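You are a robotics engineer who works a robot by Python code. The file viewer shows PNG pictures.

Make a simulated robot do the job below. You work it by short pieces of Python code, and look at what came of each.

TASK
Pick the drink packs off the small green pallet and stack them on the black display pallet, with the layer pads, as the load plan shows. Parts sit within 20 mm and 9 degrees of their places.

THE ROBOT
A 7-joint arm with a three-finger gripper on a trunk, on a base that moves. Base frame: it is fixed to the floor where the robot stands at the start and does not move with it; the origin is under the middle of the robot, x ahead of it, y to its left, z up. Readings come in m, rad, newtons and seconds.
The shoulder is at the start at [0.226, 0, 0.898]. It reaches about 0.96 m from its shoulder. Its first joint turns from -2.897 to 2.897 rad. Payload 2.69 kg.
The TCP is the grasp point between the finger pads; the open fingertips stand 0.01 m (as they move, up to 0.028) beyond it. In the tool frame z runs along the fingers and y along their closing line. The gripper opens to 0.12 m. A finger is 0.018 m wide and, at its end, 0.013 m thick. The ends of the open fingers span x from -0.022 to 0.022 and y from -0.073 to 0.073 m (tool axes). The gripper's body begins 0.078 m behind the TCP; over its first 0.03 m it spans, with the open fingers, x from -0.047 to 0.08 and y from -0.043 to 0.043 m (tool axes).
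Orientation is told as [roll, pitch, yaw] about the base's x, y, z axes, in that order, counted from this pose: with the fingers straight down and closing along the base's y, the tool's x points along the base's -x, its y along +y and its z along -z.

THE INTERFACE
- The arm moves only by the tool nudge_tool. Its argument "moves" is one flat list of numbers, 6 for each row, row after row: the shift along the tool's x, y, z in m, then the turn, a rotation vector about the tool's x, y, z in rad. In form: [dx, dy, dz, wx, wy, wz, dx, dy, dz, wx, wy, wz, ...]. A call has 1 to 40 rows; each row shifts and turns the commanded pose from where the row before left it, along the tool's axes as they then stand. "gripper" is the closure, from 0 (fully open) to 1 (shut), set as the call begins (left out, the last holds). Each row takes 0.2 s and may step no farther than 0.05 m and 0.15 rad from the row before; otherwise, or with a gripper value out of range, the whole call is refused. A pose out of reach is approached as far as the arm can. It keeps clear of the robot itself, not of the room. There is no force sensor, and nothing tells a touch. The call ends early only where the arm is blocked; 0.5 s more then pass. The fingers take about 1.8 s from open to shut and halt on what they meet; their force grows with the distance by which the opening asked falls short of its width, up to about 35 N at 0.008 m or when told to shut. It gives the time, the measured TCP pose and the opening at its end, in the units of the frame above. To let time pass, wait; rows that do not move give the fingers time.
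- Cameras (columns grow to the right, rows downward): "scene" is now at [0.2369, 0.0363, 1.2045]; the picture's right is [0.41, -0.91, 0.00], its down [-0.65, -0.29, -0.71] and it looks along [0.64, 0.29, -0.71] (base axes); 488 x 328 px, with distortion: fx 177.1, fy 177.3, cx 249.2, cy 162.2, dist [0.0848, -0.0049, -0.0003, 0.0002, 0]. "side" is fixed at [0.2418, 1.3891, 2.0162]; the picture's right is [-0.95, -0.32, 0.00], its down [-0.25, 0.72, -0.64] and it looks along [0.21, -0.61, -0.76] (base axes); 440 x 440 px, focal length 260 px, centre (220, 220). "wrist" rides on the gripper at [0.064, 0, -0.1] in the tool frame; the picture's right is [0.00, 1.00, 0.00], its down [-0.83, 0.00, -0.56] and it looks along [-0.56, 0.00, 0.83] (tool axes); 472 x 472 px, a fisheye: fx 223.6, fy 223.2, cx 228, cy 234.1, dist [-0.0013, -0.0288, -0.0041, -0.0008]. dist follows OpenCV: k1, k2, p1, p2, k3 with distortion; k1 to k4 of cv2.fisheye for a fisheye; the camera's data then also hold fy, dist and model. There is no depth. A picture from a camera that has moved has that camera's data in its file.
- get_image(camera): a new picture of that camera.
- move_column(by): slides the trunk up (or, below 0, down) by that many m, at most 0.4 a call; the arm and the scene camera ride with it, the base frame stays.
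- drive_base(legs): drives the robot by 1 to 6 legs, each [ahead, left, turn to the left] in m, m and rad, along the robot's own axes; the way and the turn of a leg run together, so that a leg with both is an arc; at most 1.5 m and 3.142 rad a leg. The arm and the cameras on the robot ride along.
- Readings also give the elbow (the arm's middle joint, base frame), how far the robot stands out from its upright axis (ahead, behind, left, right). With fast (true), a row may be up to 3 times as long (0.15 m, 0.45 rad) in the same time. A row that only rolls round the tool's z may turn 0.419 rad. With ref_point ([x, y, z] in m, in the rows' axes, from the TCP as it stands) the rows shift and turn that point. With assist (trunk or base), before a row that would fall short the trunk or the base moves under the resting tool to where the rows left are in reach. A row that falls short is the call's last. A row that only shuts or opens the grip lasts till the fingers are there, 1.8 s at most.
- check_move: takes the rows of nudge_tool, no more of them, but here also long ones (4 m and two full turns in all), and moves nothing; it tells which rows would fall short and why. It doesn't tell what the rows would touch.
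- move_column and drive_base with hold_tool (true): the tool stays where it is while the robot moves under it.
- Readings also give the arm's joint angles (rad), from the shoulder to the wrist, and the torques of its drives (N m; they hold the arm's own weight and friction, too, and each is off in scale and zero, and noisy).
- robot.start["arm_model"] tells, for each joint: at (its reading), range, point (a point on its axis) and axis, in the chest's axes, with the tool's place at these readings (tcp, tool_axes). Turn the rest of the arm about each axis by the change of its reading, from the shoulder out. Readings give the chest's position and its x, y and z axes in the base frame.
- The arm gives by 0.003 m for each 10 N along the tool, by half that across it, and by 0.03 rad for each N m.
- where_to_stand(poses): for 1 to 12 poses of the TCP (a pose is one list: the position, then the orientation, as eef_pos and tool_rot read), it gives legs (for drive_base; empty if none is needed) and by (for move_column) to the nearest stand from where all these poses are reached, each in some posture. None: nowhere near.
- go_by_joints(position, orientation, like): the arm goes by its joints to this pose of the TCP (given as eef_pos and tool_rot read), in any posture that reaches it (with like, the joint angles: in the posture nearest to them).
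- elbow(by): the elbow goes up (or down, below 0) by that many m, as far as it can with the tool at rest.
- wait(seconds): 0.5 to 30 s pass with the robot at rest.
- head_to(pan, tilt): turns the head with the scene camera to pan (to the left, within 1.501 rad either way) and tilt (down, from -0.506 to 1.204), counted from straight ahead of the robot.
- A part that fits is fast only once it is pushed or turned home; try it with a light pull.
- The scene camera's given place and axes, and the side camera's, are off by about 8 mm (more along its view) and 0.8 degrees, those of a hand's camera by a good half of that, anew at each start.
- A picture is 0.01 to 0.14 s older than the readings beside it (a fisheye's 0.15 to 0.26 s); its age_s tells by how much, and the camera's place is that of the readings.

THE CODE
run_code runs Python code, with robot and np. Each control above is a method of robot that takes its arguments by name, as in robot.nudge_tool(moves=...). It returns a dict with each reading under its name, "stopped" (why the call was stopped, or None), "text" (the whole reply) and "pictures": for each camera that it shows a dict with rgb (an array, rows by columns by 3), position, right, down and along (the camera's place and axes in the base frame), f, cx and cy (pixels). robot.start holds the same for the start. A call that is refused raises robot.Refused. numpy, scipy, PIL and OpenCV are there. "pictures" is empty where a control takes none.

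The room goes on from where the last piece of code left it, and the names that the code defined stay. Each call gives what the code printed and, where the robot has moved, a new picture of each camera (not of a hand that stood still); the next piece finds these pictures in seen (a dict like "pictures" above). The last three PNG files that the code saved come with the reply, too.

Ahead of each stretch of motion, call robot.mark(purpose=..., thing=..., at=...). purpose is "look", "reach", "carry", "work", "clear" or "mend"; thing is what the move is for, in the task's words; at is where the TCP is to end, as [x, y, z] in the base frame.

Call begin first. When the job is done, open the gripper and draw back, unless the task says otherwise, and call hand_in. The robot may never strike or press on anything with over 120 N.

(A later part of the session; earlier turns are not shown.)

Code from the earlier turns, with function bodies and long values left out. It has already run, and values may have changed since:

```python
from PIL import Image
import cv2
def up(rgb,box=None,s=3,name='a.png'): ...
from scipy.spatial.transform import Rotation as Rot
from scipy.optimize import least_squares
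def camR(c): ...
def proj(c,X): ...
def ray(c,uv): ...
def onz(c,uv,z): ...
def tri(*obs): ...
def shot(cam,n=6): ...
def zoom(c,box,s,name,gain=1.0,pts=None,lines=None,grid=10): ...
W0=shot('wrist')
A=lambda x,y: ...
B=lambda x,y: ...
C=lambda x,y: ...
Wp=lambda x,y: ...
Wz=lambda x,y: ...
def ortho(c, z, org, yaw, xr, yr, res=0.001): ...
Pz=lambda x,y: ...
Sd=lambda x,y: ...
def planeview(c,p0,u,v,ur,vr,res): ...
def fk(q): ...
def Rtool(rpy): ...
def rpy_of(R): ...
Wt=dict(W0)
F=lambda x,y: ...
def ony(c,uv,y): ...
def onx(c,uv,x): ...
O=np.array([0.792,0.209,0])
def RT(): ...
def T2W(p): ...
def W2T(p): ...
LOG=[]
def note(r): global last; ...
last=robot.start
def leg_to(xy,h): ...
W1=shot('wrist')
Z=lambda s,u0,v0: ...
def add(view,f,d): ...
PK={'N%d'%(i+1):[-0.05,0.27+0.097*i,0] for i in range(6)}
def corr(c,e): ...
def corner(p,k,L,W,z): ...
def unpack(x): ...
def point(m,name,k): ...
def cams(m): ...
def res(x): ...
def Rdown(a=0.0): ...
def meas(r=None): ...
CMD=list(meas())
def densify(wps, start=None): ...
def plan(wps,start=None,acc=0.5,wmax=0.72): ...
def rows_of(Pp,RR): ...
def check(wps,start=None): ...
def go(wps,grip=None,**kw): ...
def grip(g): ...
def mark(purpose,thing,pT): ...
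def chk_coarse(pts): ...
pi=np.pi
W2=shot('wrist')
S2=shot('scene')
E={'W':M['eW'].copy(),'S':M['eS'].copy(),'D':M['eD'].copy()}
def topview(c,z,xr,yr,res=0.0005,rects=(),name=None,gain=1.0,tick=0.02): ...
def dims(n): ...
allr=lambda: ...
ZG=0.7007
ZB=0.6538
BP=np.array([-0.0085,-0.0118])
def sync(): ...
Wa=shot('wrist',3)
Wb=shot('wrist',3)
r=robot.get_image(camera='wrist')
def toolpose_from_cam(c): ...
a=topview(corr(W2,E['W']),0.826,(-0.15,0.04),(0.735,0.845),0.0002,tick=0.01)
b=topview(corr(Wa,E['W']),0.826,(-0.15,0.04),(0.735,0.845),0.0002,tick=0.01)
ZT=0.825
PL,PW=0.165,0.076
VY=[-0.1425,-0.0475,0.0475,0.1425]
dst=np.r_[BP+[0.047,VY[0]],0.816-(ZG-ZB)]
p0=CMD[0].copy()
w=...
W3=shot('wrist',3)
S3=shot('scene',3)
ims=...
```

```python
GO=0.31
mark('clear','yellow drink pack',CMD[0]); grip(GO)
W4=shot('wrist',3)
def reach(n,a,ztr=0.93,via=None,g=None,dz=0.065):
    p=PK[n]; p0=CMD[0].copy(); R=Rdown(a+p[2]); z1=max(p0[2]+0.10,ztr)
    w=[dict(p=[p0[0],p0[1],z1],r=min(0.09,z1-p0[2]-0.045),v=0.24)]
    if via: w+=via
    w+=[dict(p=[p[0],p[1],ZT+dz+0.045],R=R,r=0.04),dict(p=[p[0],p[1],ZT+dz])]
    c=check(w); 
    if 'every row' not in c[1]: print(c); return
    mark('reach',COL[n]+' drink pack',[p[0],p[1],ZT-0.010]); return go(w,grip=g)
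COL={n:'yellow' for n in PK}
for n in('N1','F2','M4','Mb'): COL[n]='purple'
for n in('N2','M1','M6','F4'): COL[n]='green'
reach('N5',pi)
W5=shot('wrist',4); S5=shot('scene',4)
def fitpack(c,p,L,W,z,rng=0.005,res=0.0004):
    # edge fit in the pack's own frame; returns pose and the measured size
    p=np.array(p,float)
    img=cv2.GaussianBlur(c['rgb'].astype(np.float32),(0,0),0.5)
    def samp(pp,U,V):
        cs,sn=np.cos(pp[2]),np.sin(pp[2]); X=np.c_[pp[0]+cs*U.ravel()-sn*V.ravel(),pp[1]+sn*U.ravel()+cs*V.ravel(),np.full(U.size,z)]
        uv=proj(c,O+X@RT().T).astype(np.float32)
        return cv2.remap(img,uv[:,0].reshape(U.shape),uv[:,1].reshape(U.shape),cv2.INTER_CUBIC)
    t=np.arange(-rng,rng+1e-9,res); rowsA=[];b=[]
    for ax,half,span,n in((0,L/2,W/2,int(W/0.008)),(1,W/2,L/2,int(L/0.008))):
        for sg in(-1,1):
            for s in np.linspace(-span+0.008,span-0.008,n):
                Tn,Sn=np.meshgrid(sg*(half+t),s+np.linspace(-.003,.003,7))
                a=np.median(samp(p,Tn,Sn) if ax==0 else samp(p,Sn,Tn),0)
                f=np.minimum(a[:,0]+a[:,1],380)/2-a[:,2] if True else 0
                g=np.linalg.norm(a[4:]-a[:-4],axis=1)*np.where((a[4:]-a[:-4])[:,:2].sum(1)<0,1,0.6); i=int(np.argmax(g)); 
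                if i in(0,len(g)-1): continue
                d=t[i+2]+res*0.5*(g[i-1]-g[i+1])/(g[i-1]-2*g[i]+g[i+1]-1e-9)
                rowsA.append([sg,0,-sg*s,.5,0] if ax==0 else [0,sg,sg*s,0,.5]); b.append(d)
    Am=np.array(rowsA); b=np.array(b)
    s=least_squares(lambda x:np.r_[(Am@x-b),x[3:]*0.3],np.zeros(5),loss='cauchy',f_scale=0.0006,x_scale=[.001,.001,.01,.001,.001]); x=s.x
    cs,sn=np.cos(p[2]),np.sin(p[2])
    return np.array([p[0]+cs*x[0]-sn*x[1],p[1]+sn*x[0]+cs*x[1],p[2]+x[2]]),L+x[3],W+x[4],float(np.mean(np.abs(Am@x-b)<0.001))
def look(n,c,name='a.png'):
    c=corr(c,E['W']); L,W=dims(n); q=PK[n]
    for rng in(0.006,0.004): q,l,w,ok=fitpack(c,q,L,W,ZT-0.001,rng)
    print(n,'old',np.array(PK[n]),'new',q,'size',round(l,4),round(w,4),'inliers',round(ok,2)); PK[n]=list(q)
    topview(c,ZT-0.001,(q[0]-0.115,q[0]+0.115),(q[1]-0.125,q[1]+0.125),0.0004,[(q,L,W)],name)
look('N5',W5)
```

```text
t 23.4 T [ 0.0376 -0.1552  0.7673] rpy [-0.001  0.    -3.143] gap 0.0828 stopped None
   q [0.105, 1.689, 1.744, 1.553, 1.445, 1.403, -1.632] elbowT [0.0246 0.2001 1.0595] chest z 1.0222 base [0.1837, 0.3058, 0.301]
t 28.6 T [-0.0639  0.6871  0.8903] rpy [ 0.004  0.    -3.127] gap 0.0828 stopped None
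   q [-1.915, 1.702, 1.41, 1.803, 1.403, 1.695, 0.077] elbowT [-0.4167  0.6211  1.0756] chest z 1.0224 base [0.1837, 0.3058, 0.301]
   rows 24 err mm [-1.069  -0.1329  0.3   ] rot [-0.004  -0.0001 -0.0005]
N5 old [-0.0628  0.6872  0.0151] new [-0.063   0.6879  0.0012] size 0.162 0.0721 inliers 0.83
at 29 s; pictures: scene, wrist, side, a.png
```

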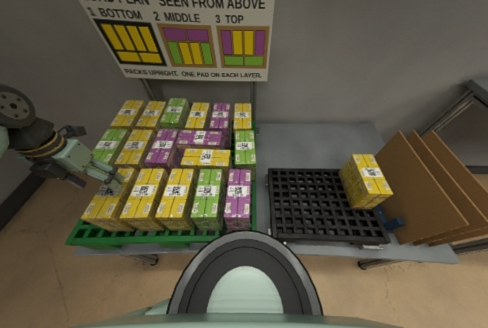

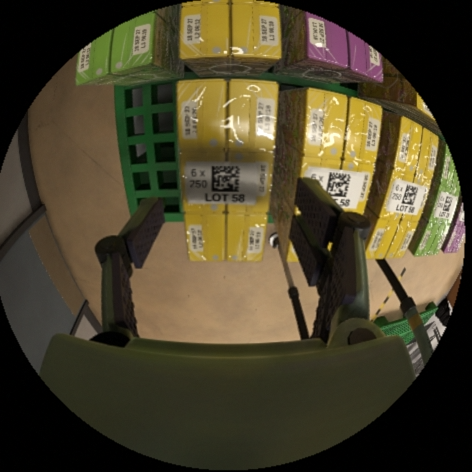

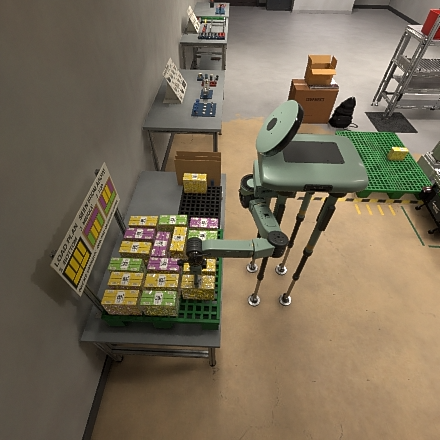

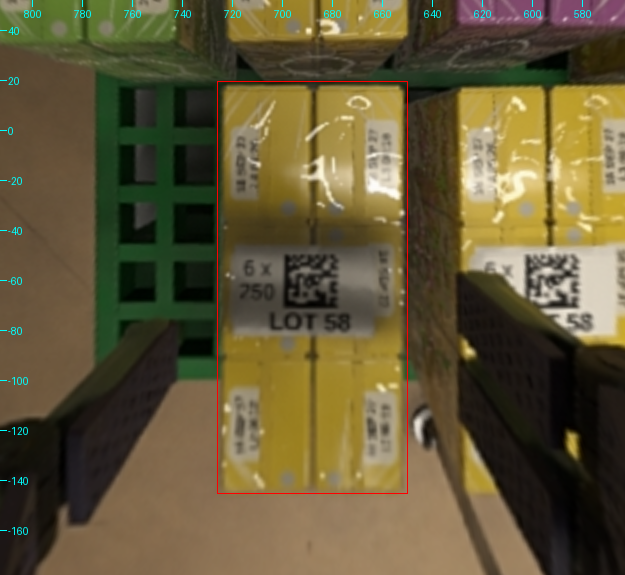

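```python
DROP=0.0405
def pick(n,a,depth=0.010):
    p=PK[n]; m,Rm=meas()
    go([dict(p=[p[0],p[1],ZT-depth],R=Rdown(a+p[2]),v=0.12)])
    e=meas()[0]-CMD[0]
    if last['stopped'] or abs(e[2])>0.003: print('NOT DOWN'); return False
    grip(1.0); print('   tq',last['joint torques'])
    global ZPICK; ZPICK=meas()[0][2]
    return 0.068<last['finger_gap']<0.080
def carry(n,xy,a,dz,lift=0.185,via=None,ztop=None,press=0.004,r0=0.05,r1=0.06):
    p0=CMD[0].copy(); dst=np.r_[xy,ZPICK+dz]
    w=[dict(p=p0+[0,0,lift],r=r0,v=0.2)]+(via or [])+[dict(p=[xy[0],xy[1],ztop or p0[2]+lift-0.02],R=Rdown(a),r=r1),dict(p=dst+[0,0,0.025],v=0.2,r=0.01),dict(p=dst-[0,0,press],v=0.06)]
    c=check(w)
    if 'every row' not in c[1]: print(c); return False
    mark('carry',COL[n]+' drink pack',dst); go(w); print('   tq',last['joint torques'],'z over expected',meas()[0][2]-dst[2])
    return not last['stopped']
if pick('N5',pi):
    W6=shot('wrist',2)
    carry('N5',BP+[0.047,VY[1]],pi,-DROP)
    S6=shot('scene',3); zoom(S6,(230,60,488,270),5,'a.png',1.3)
```

```text
t 30.0 T [-0.0626  0.6881  0.8148] rpy [ 0.004  0.    -3.132] gap 0.0826 stopped None
   q [-1.922, 1.611, 1.529, 1.834, 1.517, 1.6, 0.08] elbowT [-0.4179  0.622   1.0389] chest z 1.0225 base [0.1836, 0.3058, 0.301]
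   rows 5 err mm [ 0.3138  0.2217 -0.2   ] rot [-0.004  -0.      0.0084]
t 31.0 T [-0.0624  0.688   0.8149] rpy [ 0.004  0.004 -3.136] gap 0.0745 stopped None
   q [-1.923, 1.609, 1.531, 1.836, 1.518, 1.597, 0.084] elbowT [-0.4188  0.6218  1.0381] chest z 1.0224 base [0.1837, 0.3058, 0.301]
   tq [0.19, 15.46, -10.02, 0.04, -0.78, 0.08, -0.01]
t 37.0 T [ 0.0389 -0.0602  0.7735] rpy [ 0.003 -0.002 -3.136] gap 0.0745 stopped None
   q [-0.161, 1.738, 1.737, 1.833, 1.45, 1.365, -1.648] elbowT [0.0328 0.2958 1.0763] chest z 1.0235 base [0.1836, 0.3058, 0.301]
   rows 28 err mm [ 0.4496 -0.8991  3.1   ] rot [-0.003   0.002   0.0056]
   tq [-0.26, 19.03, -12.6, -2.75, 0.03, 0.53, -0.01] z over expected -0.0009000000000000119
at 37 s; pictures: scene, wrist, side, a.png
```

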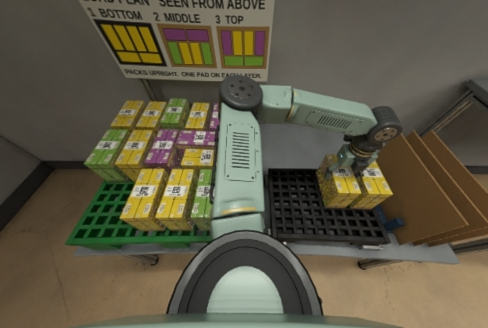

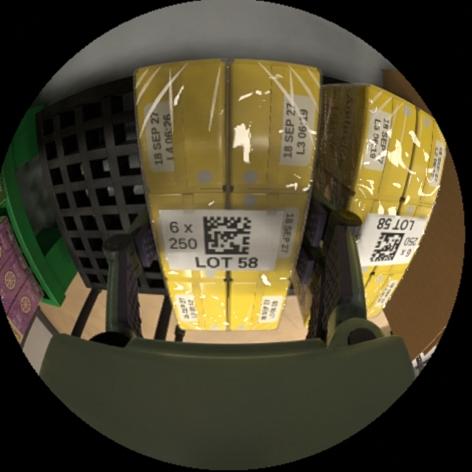

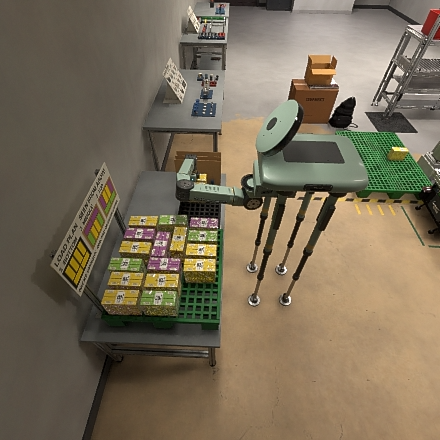

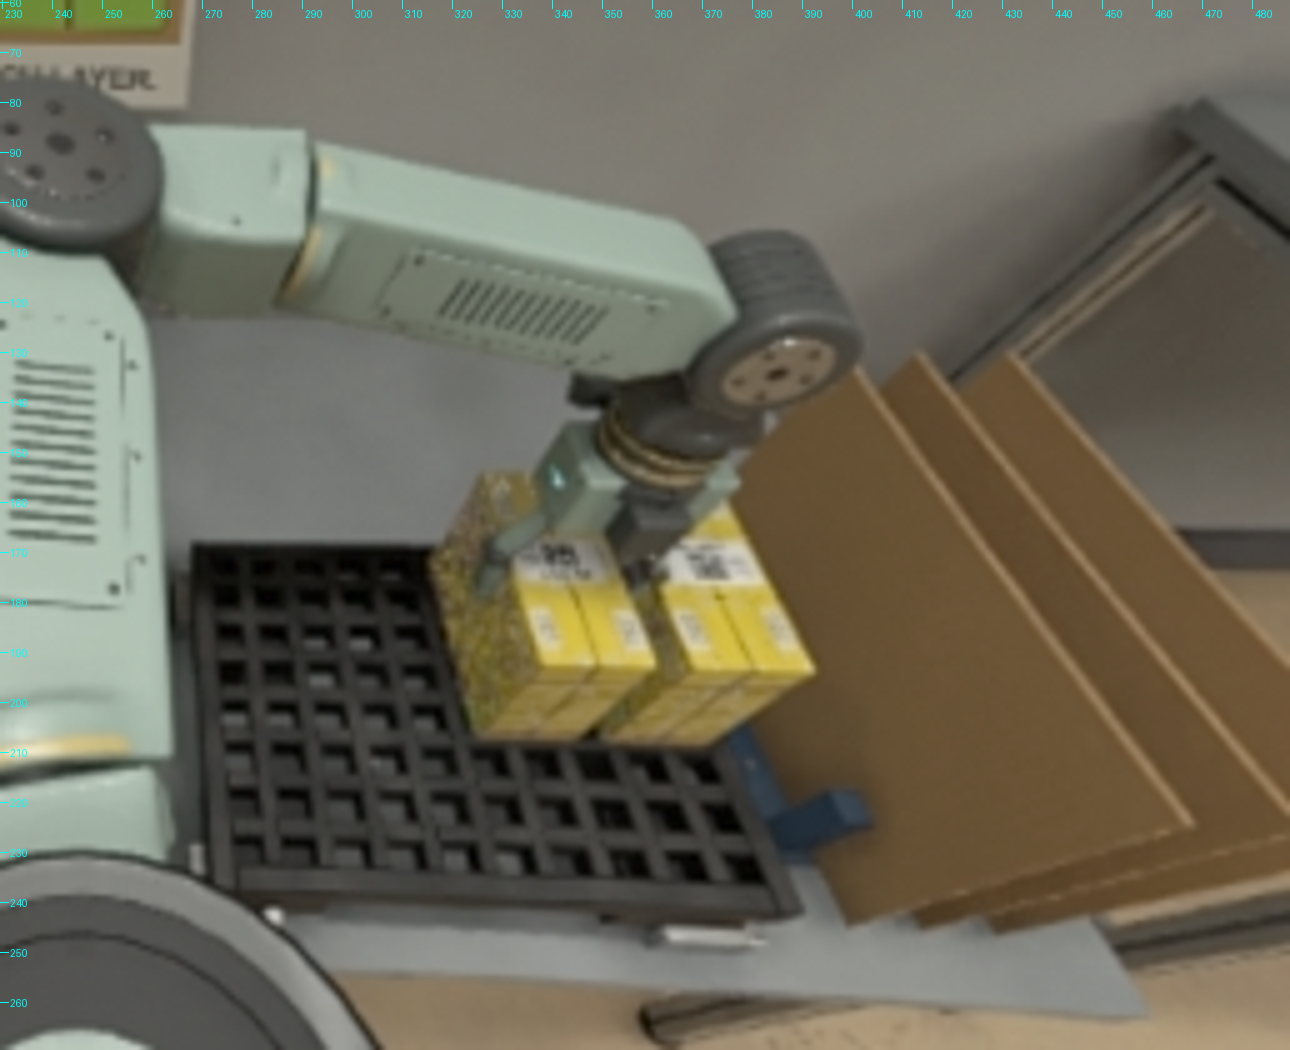

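```python
def release(n):
    mark('clear',COL[n]+' drink pack',CMD[0]); grip(GO)
release('N5')
reach('N4',pi)
Wc=shot('wrist',4); look('N4',Wc)
Sc=shot('scene',4)
def layer_rects(k):
    V=[([BP[0]+(0.045 if k!=2 else -0.045),BP[1]+y,0],PL,PW) for y in(-.135,-.045,.045,.135)]
    H=[([BP[0]+(-0.09 if k!=2 else 0.09),BP[1]+y,0],PW,PL) for y in(-.09,.09)]
    return V+H
topview(corr(Sc,E['S']),0.784,(-0.2,0.2),(-0.26,0.24),0.0006,layer_rects(1),'b.png',tick=0.05)
```

```text
t 37.8 T [ 0.0396 -0.0584  0.7725] rpy [ 0.005  0.    -3.136] gap 0.0825 stopped None
   q [-0.162, 1.735, 1.742, 1.834, 1.454, 1.36, -1.646] elbowT [0.0275 0.294  1.0785] chest z 1.0234 base [0.1837, 0.3058, 0.301]
t 42.1 T [-0.064   0.5934  0.8904] rpy [-0.001  0.001 -3.115] gap 0.0825 stopped None
   q [-1.941, 1.747, 1.391, 2.073, 1.33, 1.641, -0.18] elbowT [-0.4227  0.6154  1.0899] chest z 1.0238 base [0.1837, 0.3058, 0.301]
   rows 20 err mm [-0.5089  1.1927  0.4   ] rot [ 0.001  -0.001   0.0032]
N4 old [-0.0635  0.5922  0.0234] new [-0.0641  0.5943  0.017 ] size 0.1643 0.0737 inliers 0.85
at 42 s; pictures: scene, wrist, side, a.png, b.png
```

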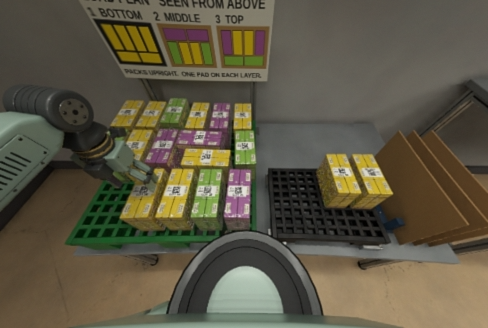

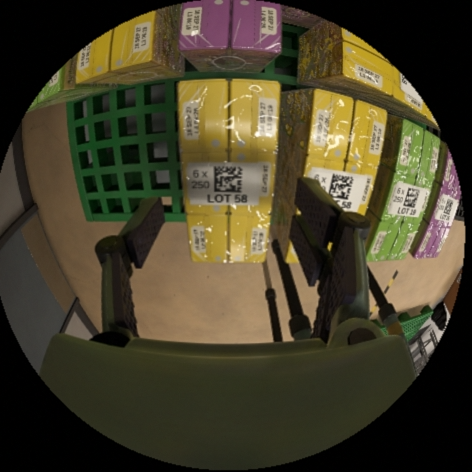

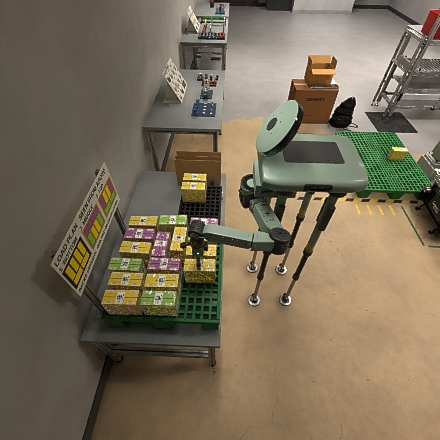

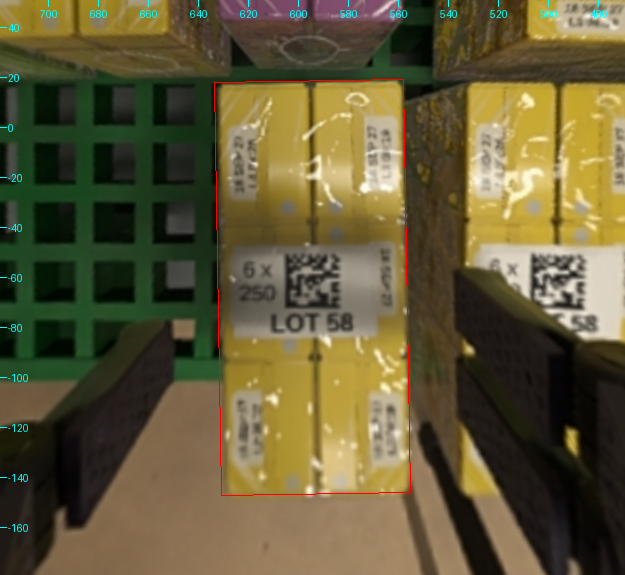

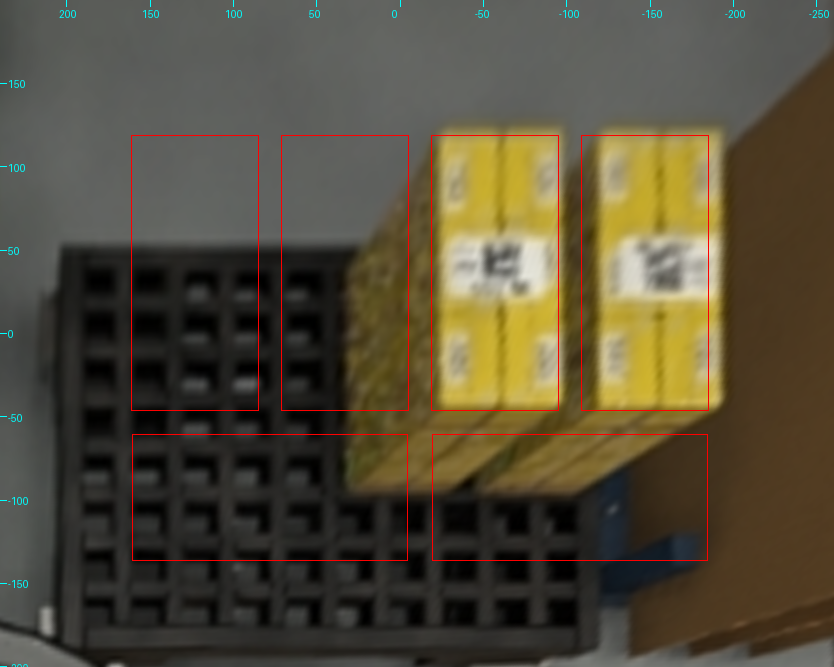

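```python
def down_ok():
    e=meas()[0]-CMD[0]; return (not last['stopped']) and 0.001<e[2]<0.0075 and np.hypot(e[0],e[1])<0.004
def cycle(n,a,xy,b,dz,nxt=None,an=pi,ckw={},rkw={},depth=0.010):
    if not pick(n,a,depth): return
    if not carry(n,BP+xy,b,dz,**ckw): return
    if not down_ok(): print('CHECK TOUCHDOWN'); return
    release(n)
    if nxt:
        reach(nxt,an,**rkw); global Wc; Wc=shot('wrist',4); look(nxt,Wc)
cycle('N4',pi,[0.047,VY[2]],pi,-DROP,'N3',ckw=dict(press=0.005))
```

```text
t 43.5 T [-0.0639  0.5928  0.8155] rpy [-0.002 -0.002 -3.126] gap 0.0825 stopped None
   q [-1.939, 1.662, 1.546, 2.112, 1.48, 1.546, -0.185] elbowT [-0.4231  0.6205  1.0565] chest z 1.0238 base [0.1837, 0.3058, 0.301]
   rows 5 err mm [ 0.2518 -1.5298  0.5   ] rot [ 0.002   0.002  -0.0014]
t 44.5 T [-0.0631  0.5913  0.8156] rpy [ 0.    -0.002 -3.126] gap 0.075 stopped None
   q [-1.939, 1.662, 1.546, 2.112, 1.478, 1.546, -0.187] elbowT [-0.4231  0.6205  1.0565] chest z 1.0238 base [0.1837, 0.3058, 0.301]
   tq [-0.83, 14.16, -10.47, -2.36, 0.58, 0.14, -0.06]
t 49.6 T [0.0408 0.0344 0.7755] rpy [ 0.002 -0.002 -3.135] gap 0.075 stopped None
   q [-0.428, 1.731, 1.707, 2.037, 1.484, 1.377, -1.592] elbowT [0.0116 0.3909 1.0776] chest z 1.0242 base [0.1837, 0.3058, 0.301]
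   rows 24 err mm [ 2.2825 -1.3164  5.4   ] rot [-0.002   0.002   0.0066]
   tq [-0.95, 14.52, -11.04, -0.03, -0.48, 0.05, 0.05] z over expected 0.00039999999999995595
t 50.1 T [0.0398 0.0359 0.7705] rpy [ 0.003 -0.002 -3.135] gap 0.0825 stopped None
   q [-0.431, 1.728, 1.716, 2.04, 1.492, 1.37, -1.593] elbowT [0.0073 0.3918 1.0724] chest z 1.0239 base [0.1836, 0.3058, 0.301]
t 53.8 T [-0.0637  0.4967  0.8897] rpy [ 0.    -0.002 -3.129] gap 0.0825 stopped None
   q [-1.876, 1.735, 1.326, 2.29, 1.285, 1.644, -0.454] elbowT [-0.4024  0.6183  1.0889] chest z 1.023 base [0.1837, 0.3058, 0.301]
   rows 16 err mm [-0.2635 -0.3483 -0.3   ] rot [-0.      0.002   0.0036]
N3 old [-0.0634  0.497   0.009 ] new [-0.0651  0.4961 -0.0115] size 0.1649 0.0732 inliers 0.88
at 54 s; pictures: scene, wrist, side, a.png
```

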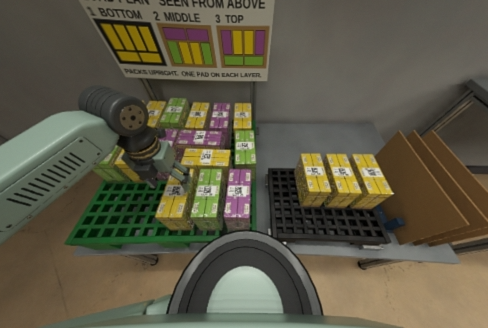

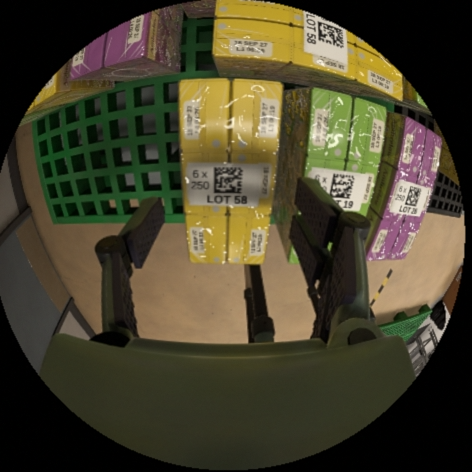

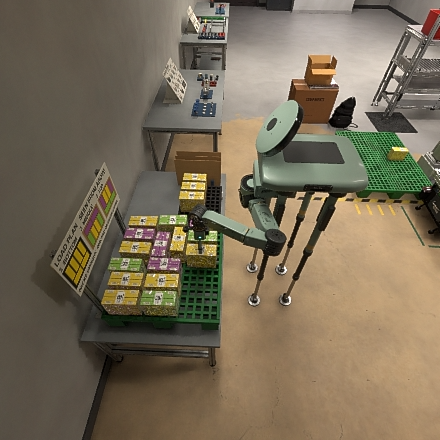

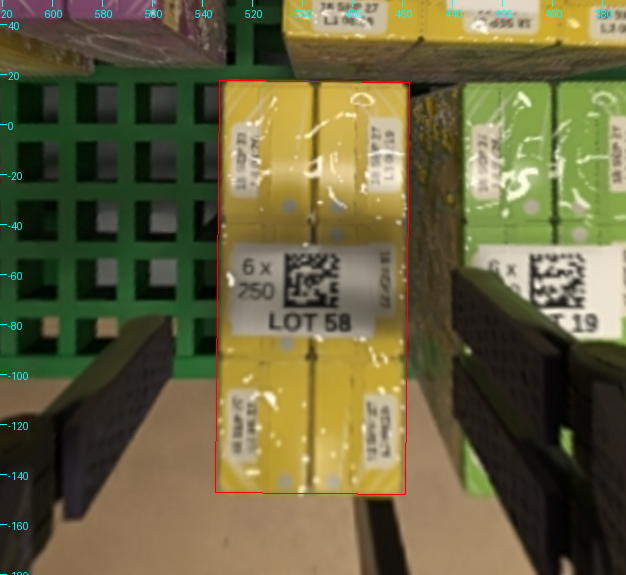

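```python
cycle('N3',pi,[0.047,VY[3]],pi,-DROP,'F1',ckw=dict(press=0.004))
```

```text
t 55.1 T [-0.0642  0.4959  0.8151] rpy [ 0.004 -0.001 -3.146] gap 0.0825 stopped None
   q [-1.878, 1.653, 1.518, 2.335, 1.471, 1.552, -0.452] elbowT [-0.402   0.6266  1.0538] chest z 1.023 base [0.1836, 0.3058, 0.301]
   rows 5 err mm [ 0.8888 -0.1737  0.1   ] rot [-0.004   0.001   0.0071]
t 56.1 T [-0.0641  0.4955  0.8151] rpy [-0.001 -0.002 -3.152] gap 0.0746 stopped None
   q [-1.876, 1.655, 1.518, 2.34, 1.475, 1.552, -0.452] elbowT [-0.4038  0.6236  1.053 ] chest z 1.023 base [0.1836, 0.3058, 0.301]
   tq [1.53, 11.7, -8.48, -0.25, -0.88, -0.17, -0.08]
t 60.4 T [0.0388 0.1301 0.7744] rpy [ 0.001 -0.003 -3.14 ] gap 0.0746 stopped None
   q [-0.705, 1.723, 1.696, 2.185, 1.515, 1.381, -1.463] elbowT [-0.0346  0.4801  1.0754] chest z 1.0255 base [0.1836, 0.3058, 0.301]
   rows 20 err mm [ 0.2646 -0.6471  3.8   ] rot [-0.001   0.003   0.0016]
   tq [-0.63, 12.73, -10.79, -0.36, 0.03, -0.52, 0.0] z over expected -0.000200000000000089
t 61.8 T [0.0399 0.1306 0.7703] rpy [ 0.001 -0.001 -3.14 ] gap 0.0956 stopped None
   q [-0.707, 1.719, 1.707, 2.187, 1.525, 1.375, -1.464] elbowT [-0.031   0.4787  1.0757] chest z 1.0252 base [0.1836, 0.3058, 0.301]
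t 64.8 T [0.2976 0.3027 0.8913] rpy [ 0.002 -0.002 -3.114] gap 0.0832 stopped None
   q [-0.654, 1.768, 1.567, 1.196, 1.386, 1.646, -0.572] elbowT [-0.0253  0.4595  1.0924] chest z 1.0216 base [0.1837, 0.3058, 0.301]
   rows 12 err mm [-0.0588 -1.3182  1.3   ] rot [-0.0021  0.0019  0.0001]
F1 old [0.2977 0.304  0.0275] new [0.2999 0.3032 0.0152] size 0.1652 0.0728 inliers 0.95
at 65 s; pictures: scene, wrist, side, a.png
```

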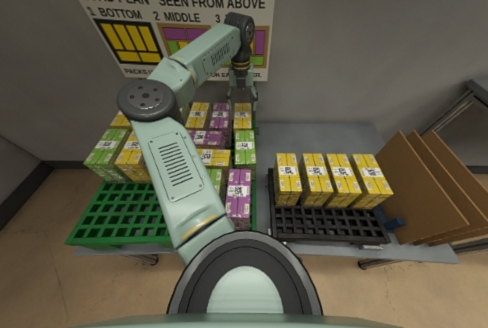

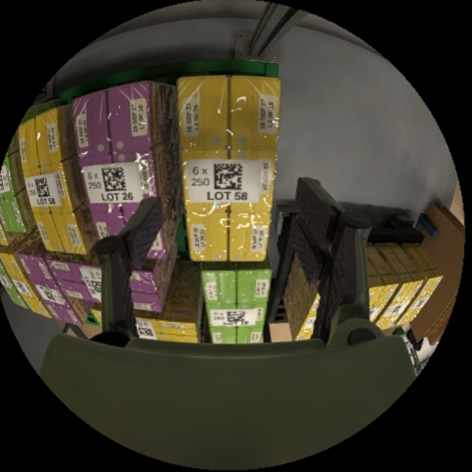

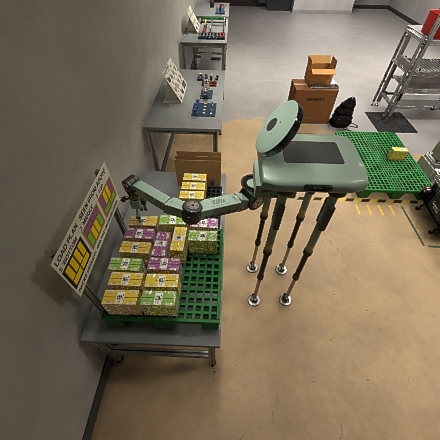

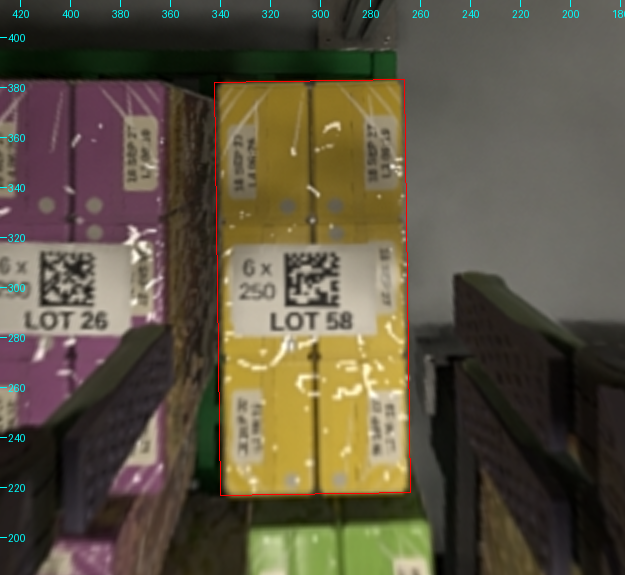

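```python
print(LOG[-2]['text'])
Sc=shot('scene',6); c=corr(Sc,E['S'])
for y in VY:
    q=[BP[0]+0.047,BP[1]+y,0]
    for rng in(0.008,0.005): q,l,w,ok=fitpack(c,q,PL,PW,0.784,rng)
    print(y,q-np.r_[BP,0],l,w,ok)
topview(c,0.784,(-0.2,0.2),(-0.26,0.24),0.0006,layer_rects(1),'b.png',tick=0.05)
```

```text
t: 61.8
eef_pos: [0.7915, 0.3456, 0.7703]
tool_rot: [0.001, -0.001, -2.84]
finger_gap: 0.0956
joint angles: [-0.707, 1.719, 1.707, 2.187, 1.525, 1.375, -1.464]
joint torques: [1.72, 13.8, -11.13, -0.98, -0.15, -0.6, -0.11]
elbow: [0.6209, 0.6572, 1.0757]
joints allow a turn about the tool's z of: [4.363, -1.571]
trunk travel left (down, up): [-0.6, 0.013]
robot x, y, heading: [0.1836, 0.3058, 0.301]
stands out: [0.679, 0.306, 0.306, 0.306]
chest position: [0.3036, 0.3431, 1.0252]
chest axes: [[0.9546, 0.298, -0.0001], [-0.298, 0.9546, -0.0002], [0.0, 0.0002, 1.0]]
head pan, tilt: [0.0, 0.951]
-0.1425 [ 0.0464 -0.1441 -0.0025] 0.1638341244206908 0.07310194770034824 0.8793103448275862
-0.0475 [ 0.0489 -0.0489  0.0064] 0.16504882906659105 0.07310233054546711 0.8421052631578947
0.0475 [0.0499 0.0405 0.0059] 0.16306678187612872 0.07282684810499944 0.896551724137931
0.1425 [0.0491 0.1422 0.0042] 0.16372371749760717 0.0728862234826293 0.8793103448275862
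at 65 s; pictures: b.png
```

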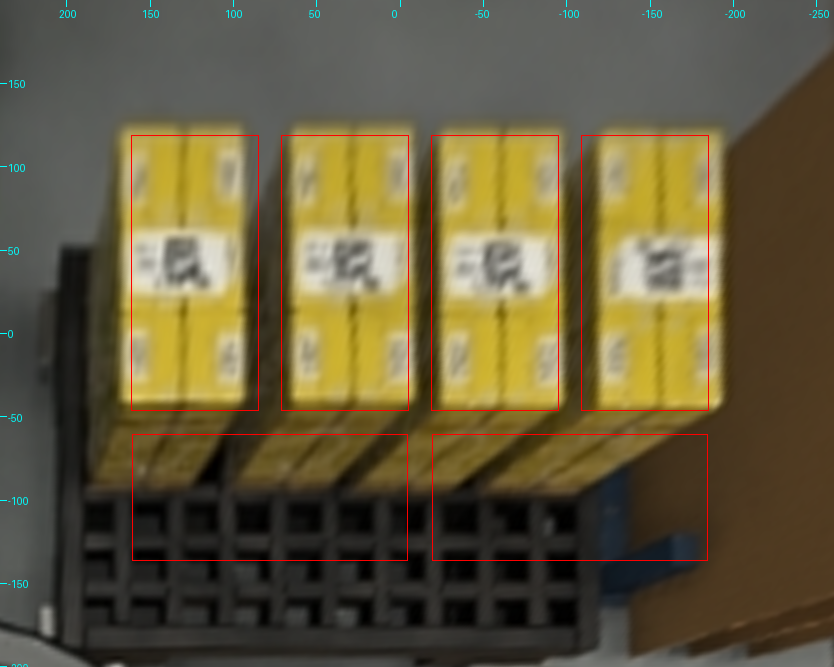

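```python
def go_rel(wps,g,pre=4,up=0.003):
    # open while the hand eases off its light press, then flow on
    p0,R0=CMD[0].copy(),CMD[1].copy()
    P0=np.array([p0+[0,0,up*i/pre] for i in range(pre)]); 
    Pp,RR=plan(wps,start=(p0+[0,0,up],R0)); Pp=np.r_[P0,Pp]; RR=np.r_[[R0]*pre,RR]; rows=rows_of(Pp,RR); assert len(rows)<=40
    r=note(robot.nudge_tool(moves=rows.ravel().tolist(),gripper=float(g)))
    if r['stopped']: CMD[:]=meas(); print(r['text']); return r
    CMD[:]=[Pp[-1],RR[-1]]; p,R=meas(); print('   rows',len(rows),'err mm',(p-CMD[0])*1000,'rot',Rot.from_matrix(R@CMD[1].T).as_rotvec()); return r
def release(n):
    mark('clear',COL[n]+' drink pack',CMD[0]+[0,0,0.003])
    r=note(robot.nudge_tool(moves=[0,0,-0.001,0,0,0]*3,gripper=GO)); CMD[0]=CMD[0]+CMD[1]@[0,0,-0.003]
    assert r['finger_gap']>0.079
cycle('F1',pi,[-0.093,-0.096],pi/2,-DROP,'M5',ckw=dict(press=0.004,lift=0.175,r0=0.04,ztop=0.97))
Sc=shot('scene',4); topview(corr(Sc,E['S']),0.784,(-0.2,0.2),(-0.26,0.24),0.0008,layer_rects(1),'b.png',tick=0.05)
```

```text
t 66.2 T [0.3    0.3026 0.8155] rpy [ 0.002 -0.003 -3.123] gap 0.0832 stopped None
   q [-0.661, 1.674, 1.635, 1.23, 1.45, 1.545, -0.581] elbowT [-0.024   0.4634  1.0554] chest z 1.0216 base [0.1837, 0.3058, 0.301]
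   rows 5 err mm [ 0.1485 -0.6051  0.5   ] rot [-0.0021  0.003   0.0034]
t 67.2 T [0.3    0.303  0.8159] rpy [-0.001 -0.002 -3.123] gap 0.0748 stopped None
   q [-0.661, 1.674, 1.637, 1.23, 1.452, 1.545, -0.583] elbowT [-0.0232  0.4657  1.0567] chest z 1.0216 base [0.1836, 0.3058, 0.301]
   tq [1.33, 21.03, -10.59, 0.19, -0.46, -0.49, -0.23]
t 72.5 T [-0.1004 -0.1096  0.7756] rpy [0.    0.    1.572] gap 0.0748 stopped None
   q [0.04, 1.702, 1.682, 2.016, 1.501, 1.415, -0.471] elbowT [0.0286 0.2242 1.0648] chest z 1.0213 base [0.1836, 0.3058, 0.301]
   rows 24 err mm [ 1.1182 -1.8317  4.2   ] rot [0.     0.     0.0012]
   tq [-0.68, 15.49, -11.87, -0.57, -0.25, -0.09, 0.23] z over expected 0.00019999999999997797
t 73.6 T [-0.1008 -0.1087  0.7751] rpy [-0.002  0.     1.572] gap 0.0822 stopped None
   q [0.038, 1.702, 1.684, 2.019, 1.501, 1.414, -0.471] elbowT [0.0306 0.2282 1.0638] chest z 1.0211 base [0.1837, 0.3058, 0.301]
t 78.8 T [0.1179 0.6875 0.8904] rpy [ 0.002  0.001 -3.103] gap 0.0822 stopped None
   q [-1.4, 1.724, 1.494, 1.286, 1.442, 1.686, 0.065] elbowT [-0.2349  0.6162  1.0774] chest z 1.0206 base [0.1837, 0.3058, 0.301]
   rows 24 err mm [-0.5916 -1.4409  0.4   ] rot [-0.002  -0.0011 -0.0012]
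M5 old [0.1185 0.6889 0.0398] new [0.1178 0.6874 0.0207] size 0.1629 0.0719 inliers 0.91
at 79 s; pictures: scene, wrist, side, a.png, b.png
```

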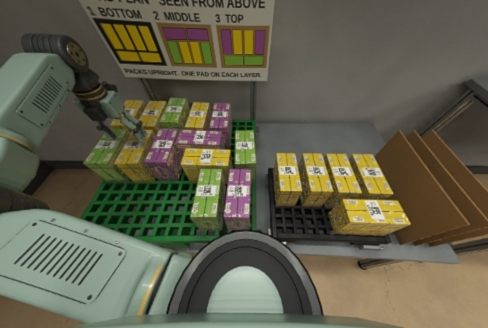

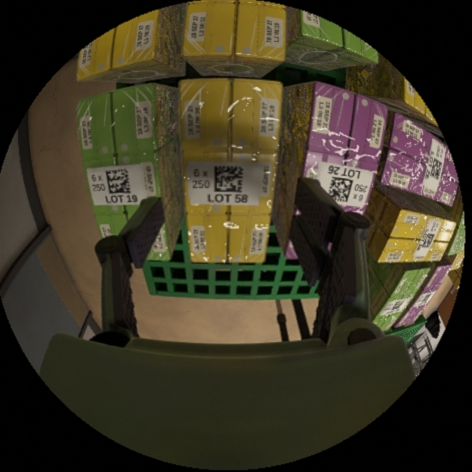

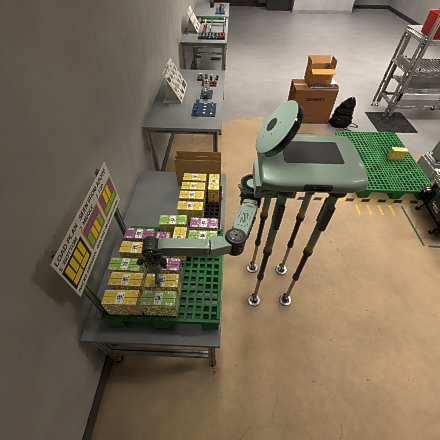

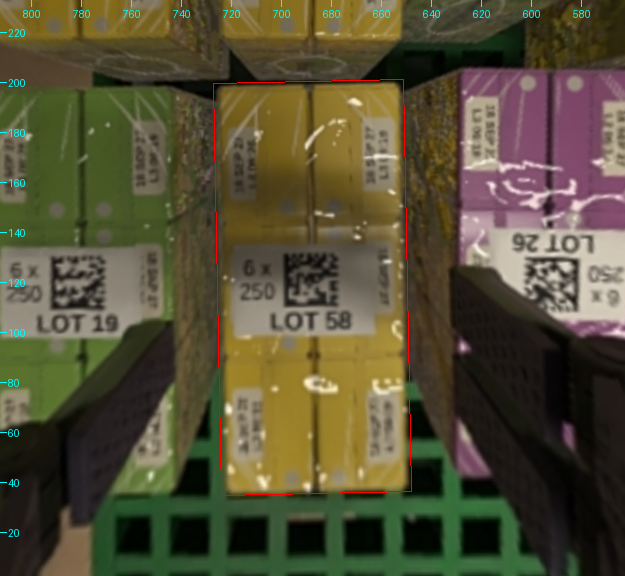

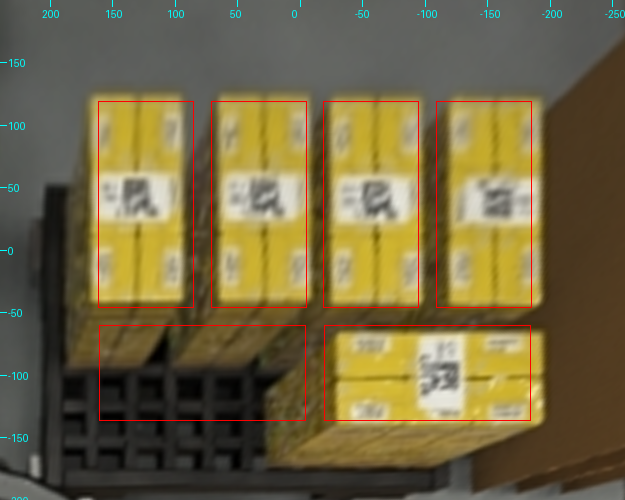

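```python
cycle('M5',pi,[-0.093,0.096],pi/2,-DROP,None,ckw=dict(press=0.004,lift=0.185,r0=0.045,ztop=0.98))
```

```text
t 80.2 T [0.1183 0.6863 0.8184] rpy [ 0.002  0.    -3.119] gap 0.0814 stopped None
   q [-1.414, 1.634, 1.566, 1.333, 1.508, 1.59, 0.061] elbowT [-0.2376  0.6205  1.0452] chest z 1.0207 base [0.1837, 0.3057, 0.301]
   rows 5 err mm [ 0.4685 -1.1384  3.4   ] rot [-0.002  -0.      0.0018]
NOT DOWN
at 80 s; pictures: scene, wrist, side
```

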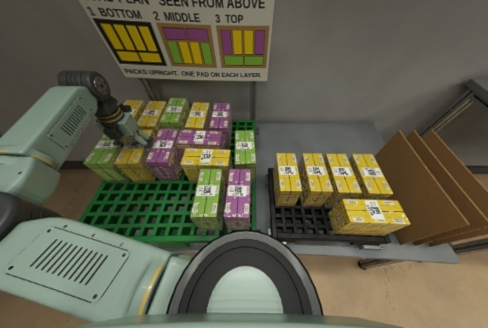

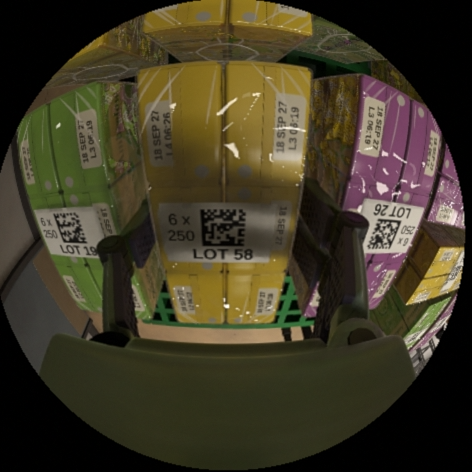

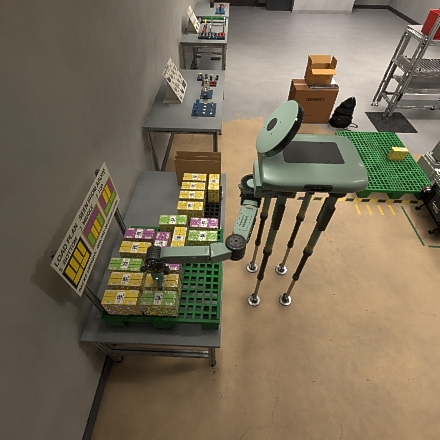

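```python
print(last['joint torques'],LOG[-2]['joint torques'])
Wd=shot('wrist',4)
a=topview(corr(Wc,E['W']),0.824,(0.02,0.23),(0.54,0.84),0.0004,tick=0.02); b=topview(corr(Wd,E['W']),0.824,(0.02,0.23),(0.54,0.84),0.0004,tick=0.02)
Image.fromarray(np.vstack([np.array(a),np.array(b)])).save('a.png')
zoom(Wd,(70,140,400,350),4,'b.png',1.6,grid=20)
```

```text
[-0.02, 16.76, -7.44, -0.58, 0.04, -0.08, -0.2] [-0.44, 20.64, -10.37, -1.04, 0.01, -0.03, -0.1]
at 80 s; pictures: a.png, b.png
```

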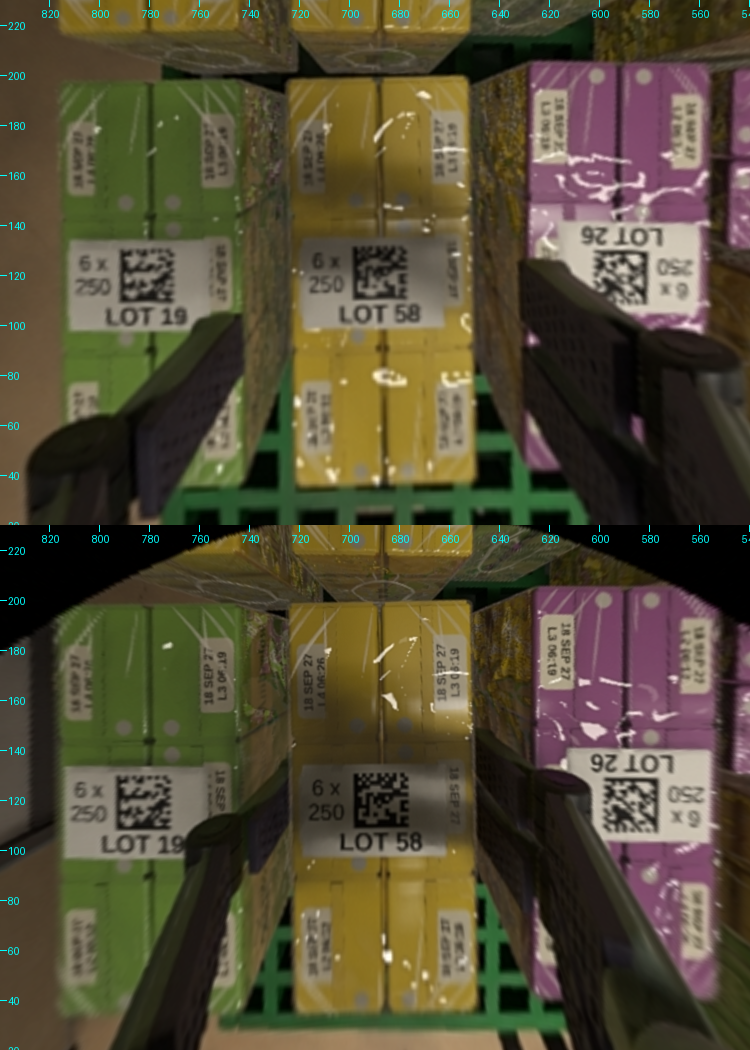

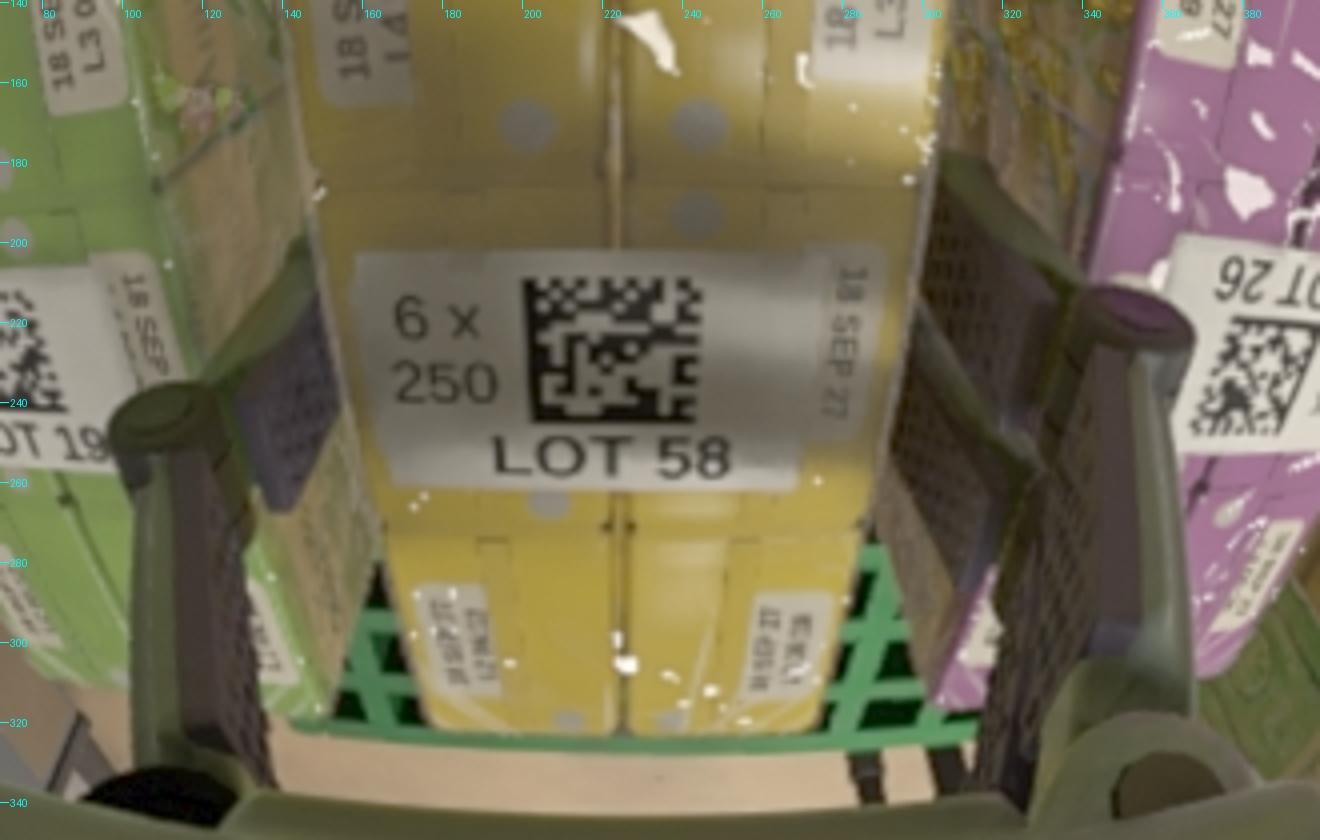

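```python
grip(1.0); ZPICK=meas()[0][2]; print(last['joint torques'])
assert 0.07<last['finger_gap']<0.079
carry('M5',BP+[-0.093,0.096],pi/2,-DROP,press=0.004,lift=0.185,r0=0.04,ztop=0.98)
if down_ok(): release('M5')
```

```text
t 81.2 T [0.1174 0.6876 0.8165] rpy [-0.001  0.    -3.12 ] gap 0.0748 stopped None
   q [-1.415, 1.632, 1.569, 1.335, 1.513, 1.587, 0.061] elbowT [-0.2379  0.6215  1.0441] chest z 1.0206 base [0.1836, 0.3058, 0.301]
[2.32, 19.42, -10.48, 1.05, -1.02, -0.08, -0.14]
t 86.8 T [-0.1009  0.081   0.7753] rpy [-0.002  0.002  1.57 ] gap 0.0748 stopped None
   q [-0.531, 1.761, 1.693, 2.498, 1.557, 1.342, -0.38] elbowT [-0.0036  0.4223  1.0943] chest z 1.0274 base [0.1837, 0.3058, 0.301]
   rows 26 err mm [ 0.6398 -3.1749  3.3   ] rot [-0.002  -0.002  -0.0008]
   tq [-1.04, 11.46, -8.55, 0.79, -0.08, -0.02, -0.08] z over expected -0.0007000000000000339
t 88.0 T [-0.1015  0.0834  0.7748] rpy [-0.003  0.002  1.57 ] gap 0.0824 stopped None
   q [-0.532, 1.761, 1.696, 2.499, 1.559, 1.342, -0.38] elbowT [-0.0055  0.4236  1.0913] chest z 1.0272 base [0.1837, 0.3058, 0.301]
at 88 s; pictures: scene, wrist, side
```

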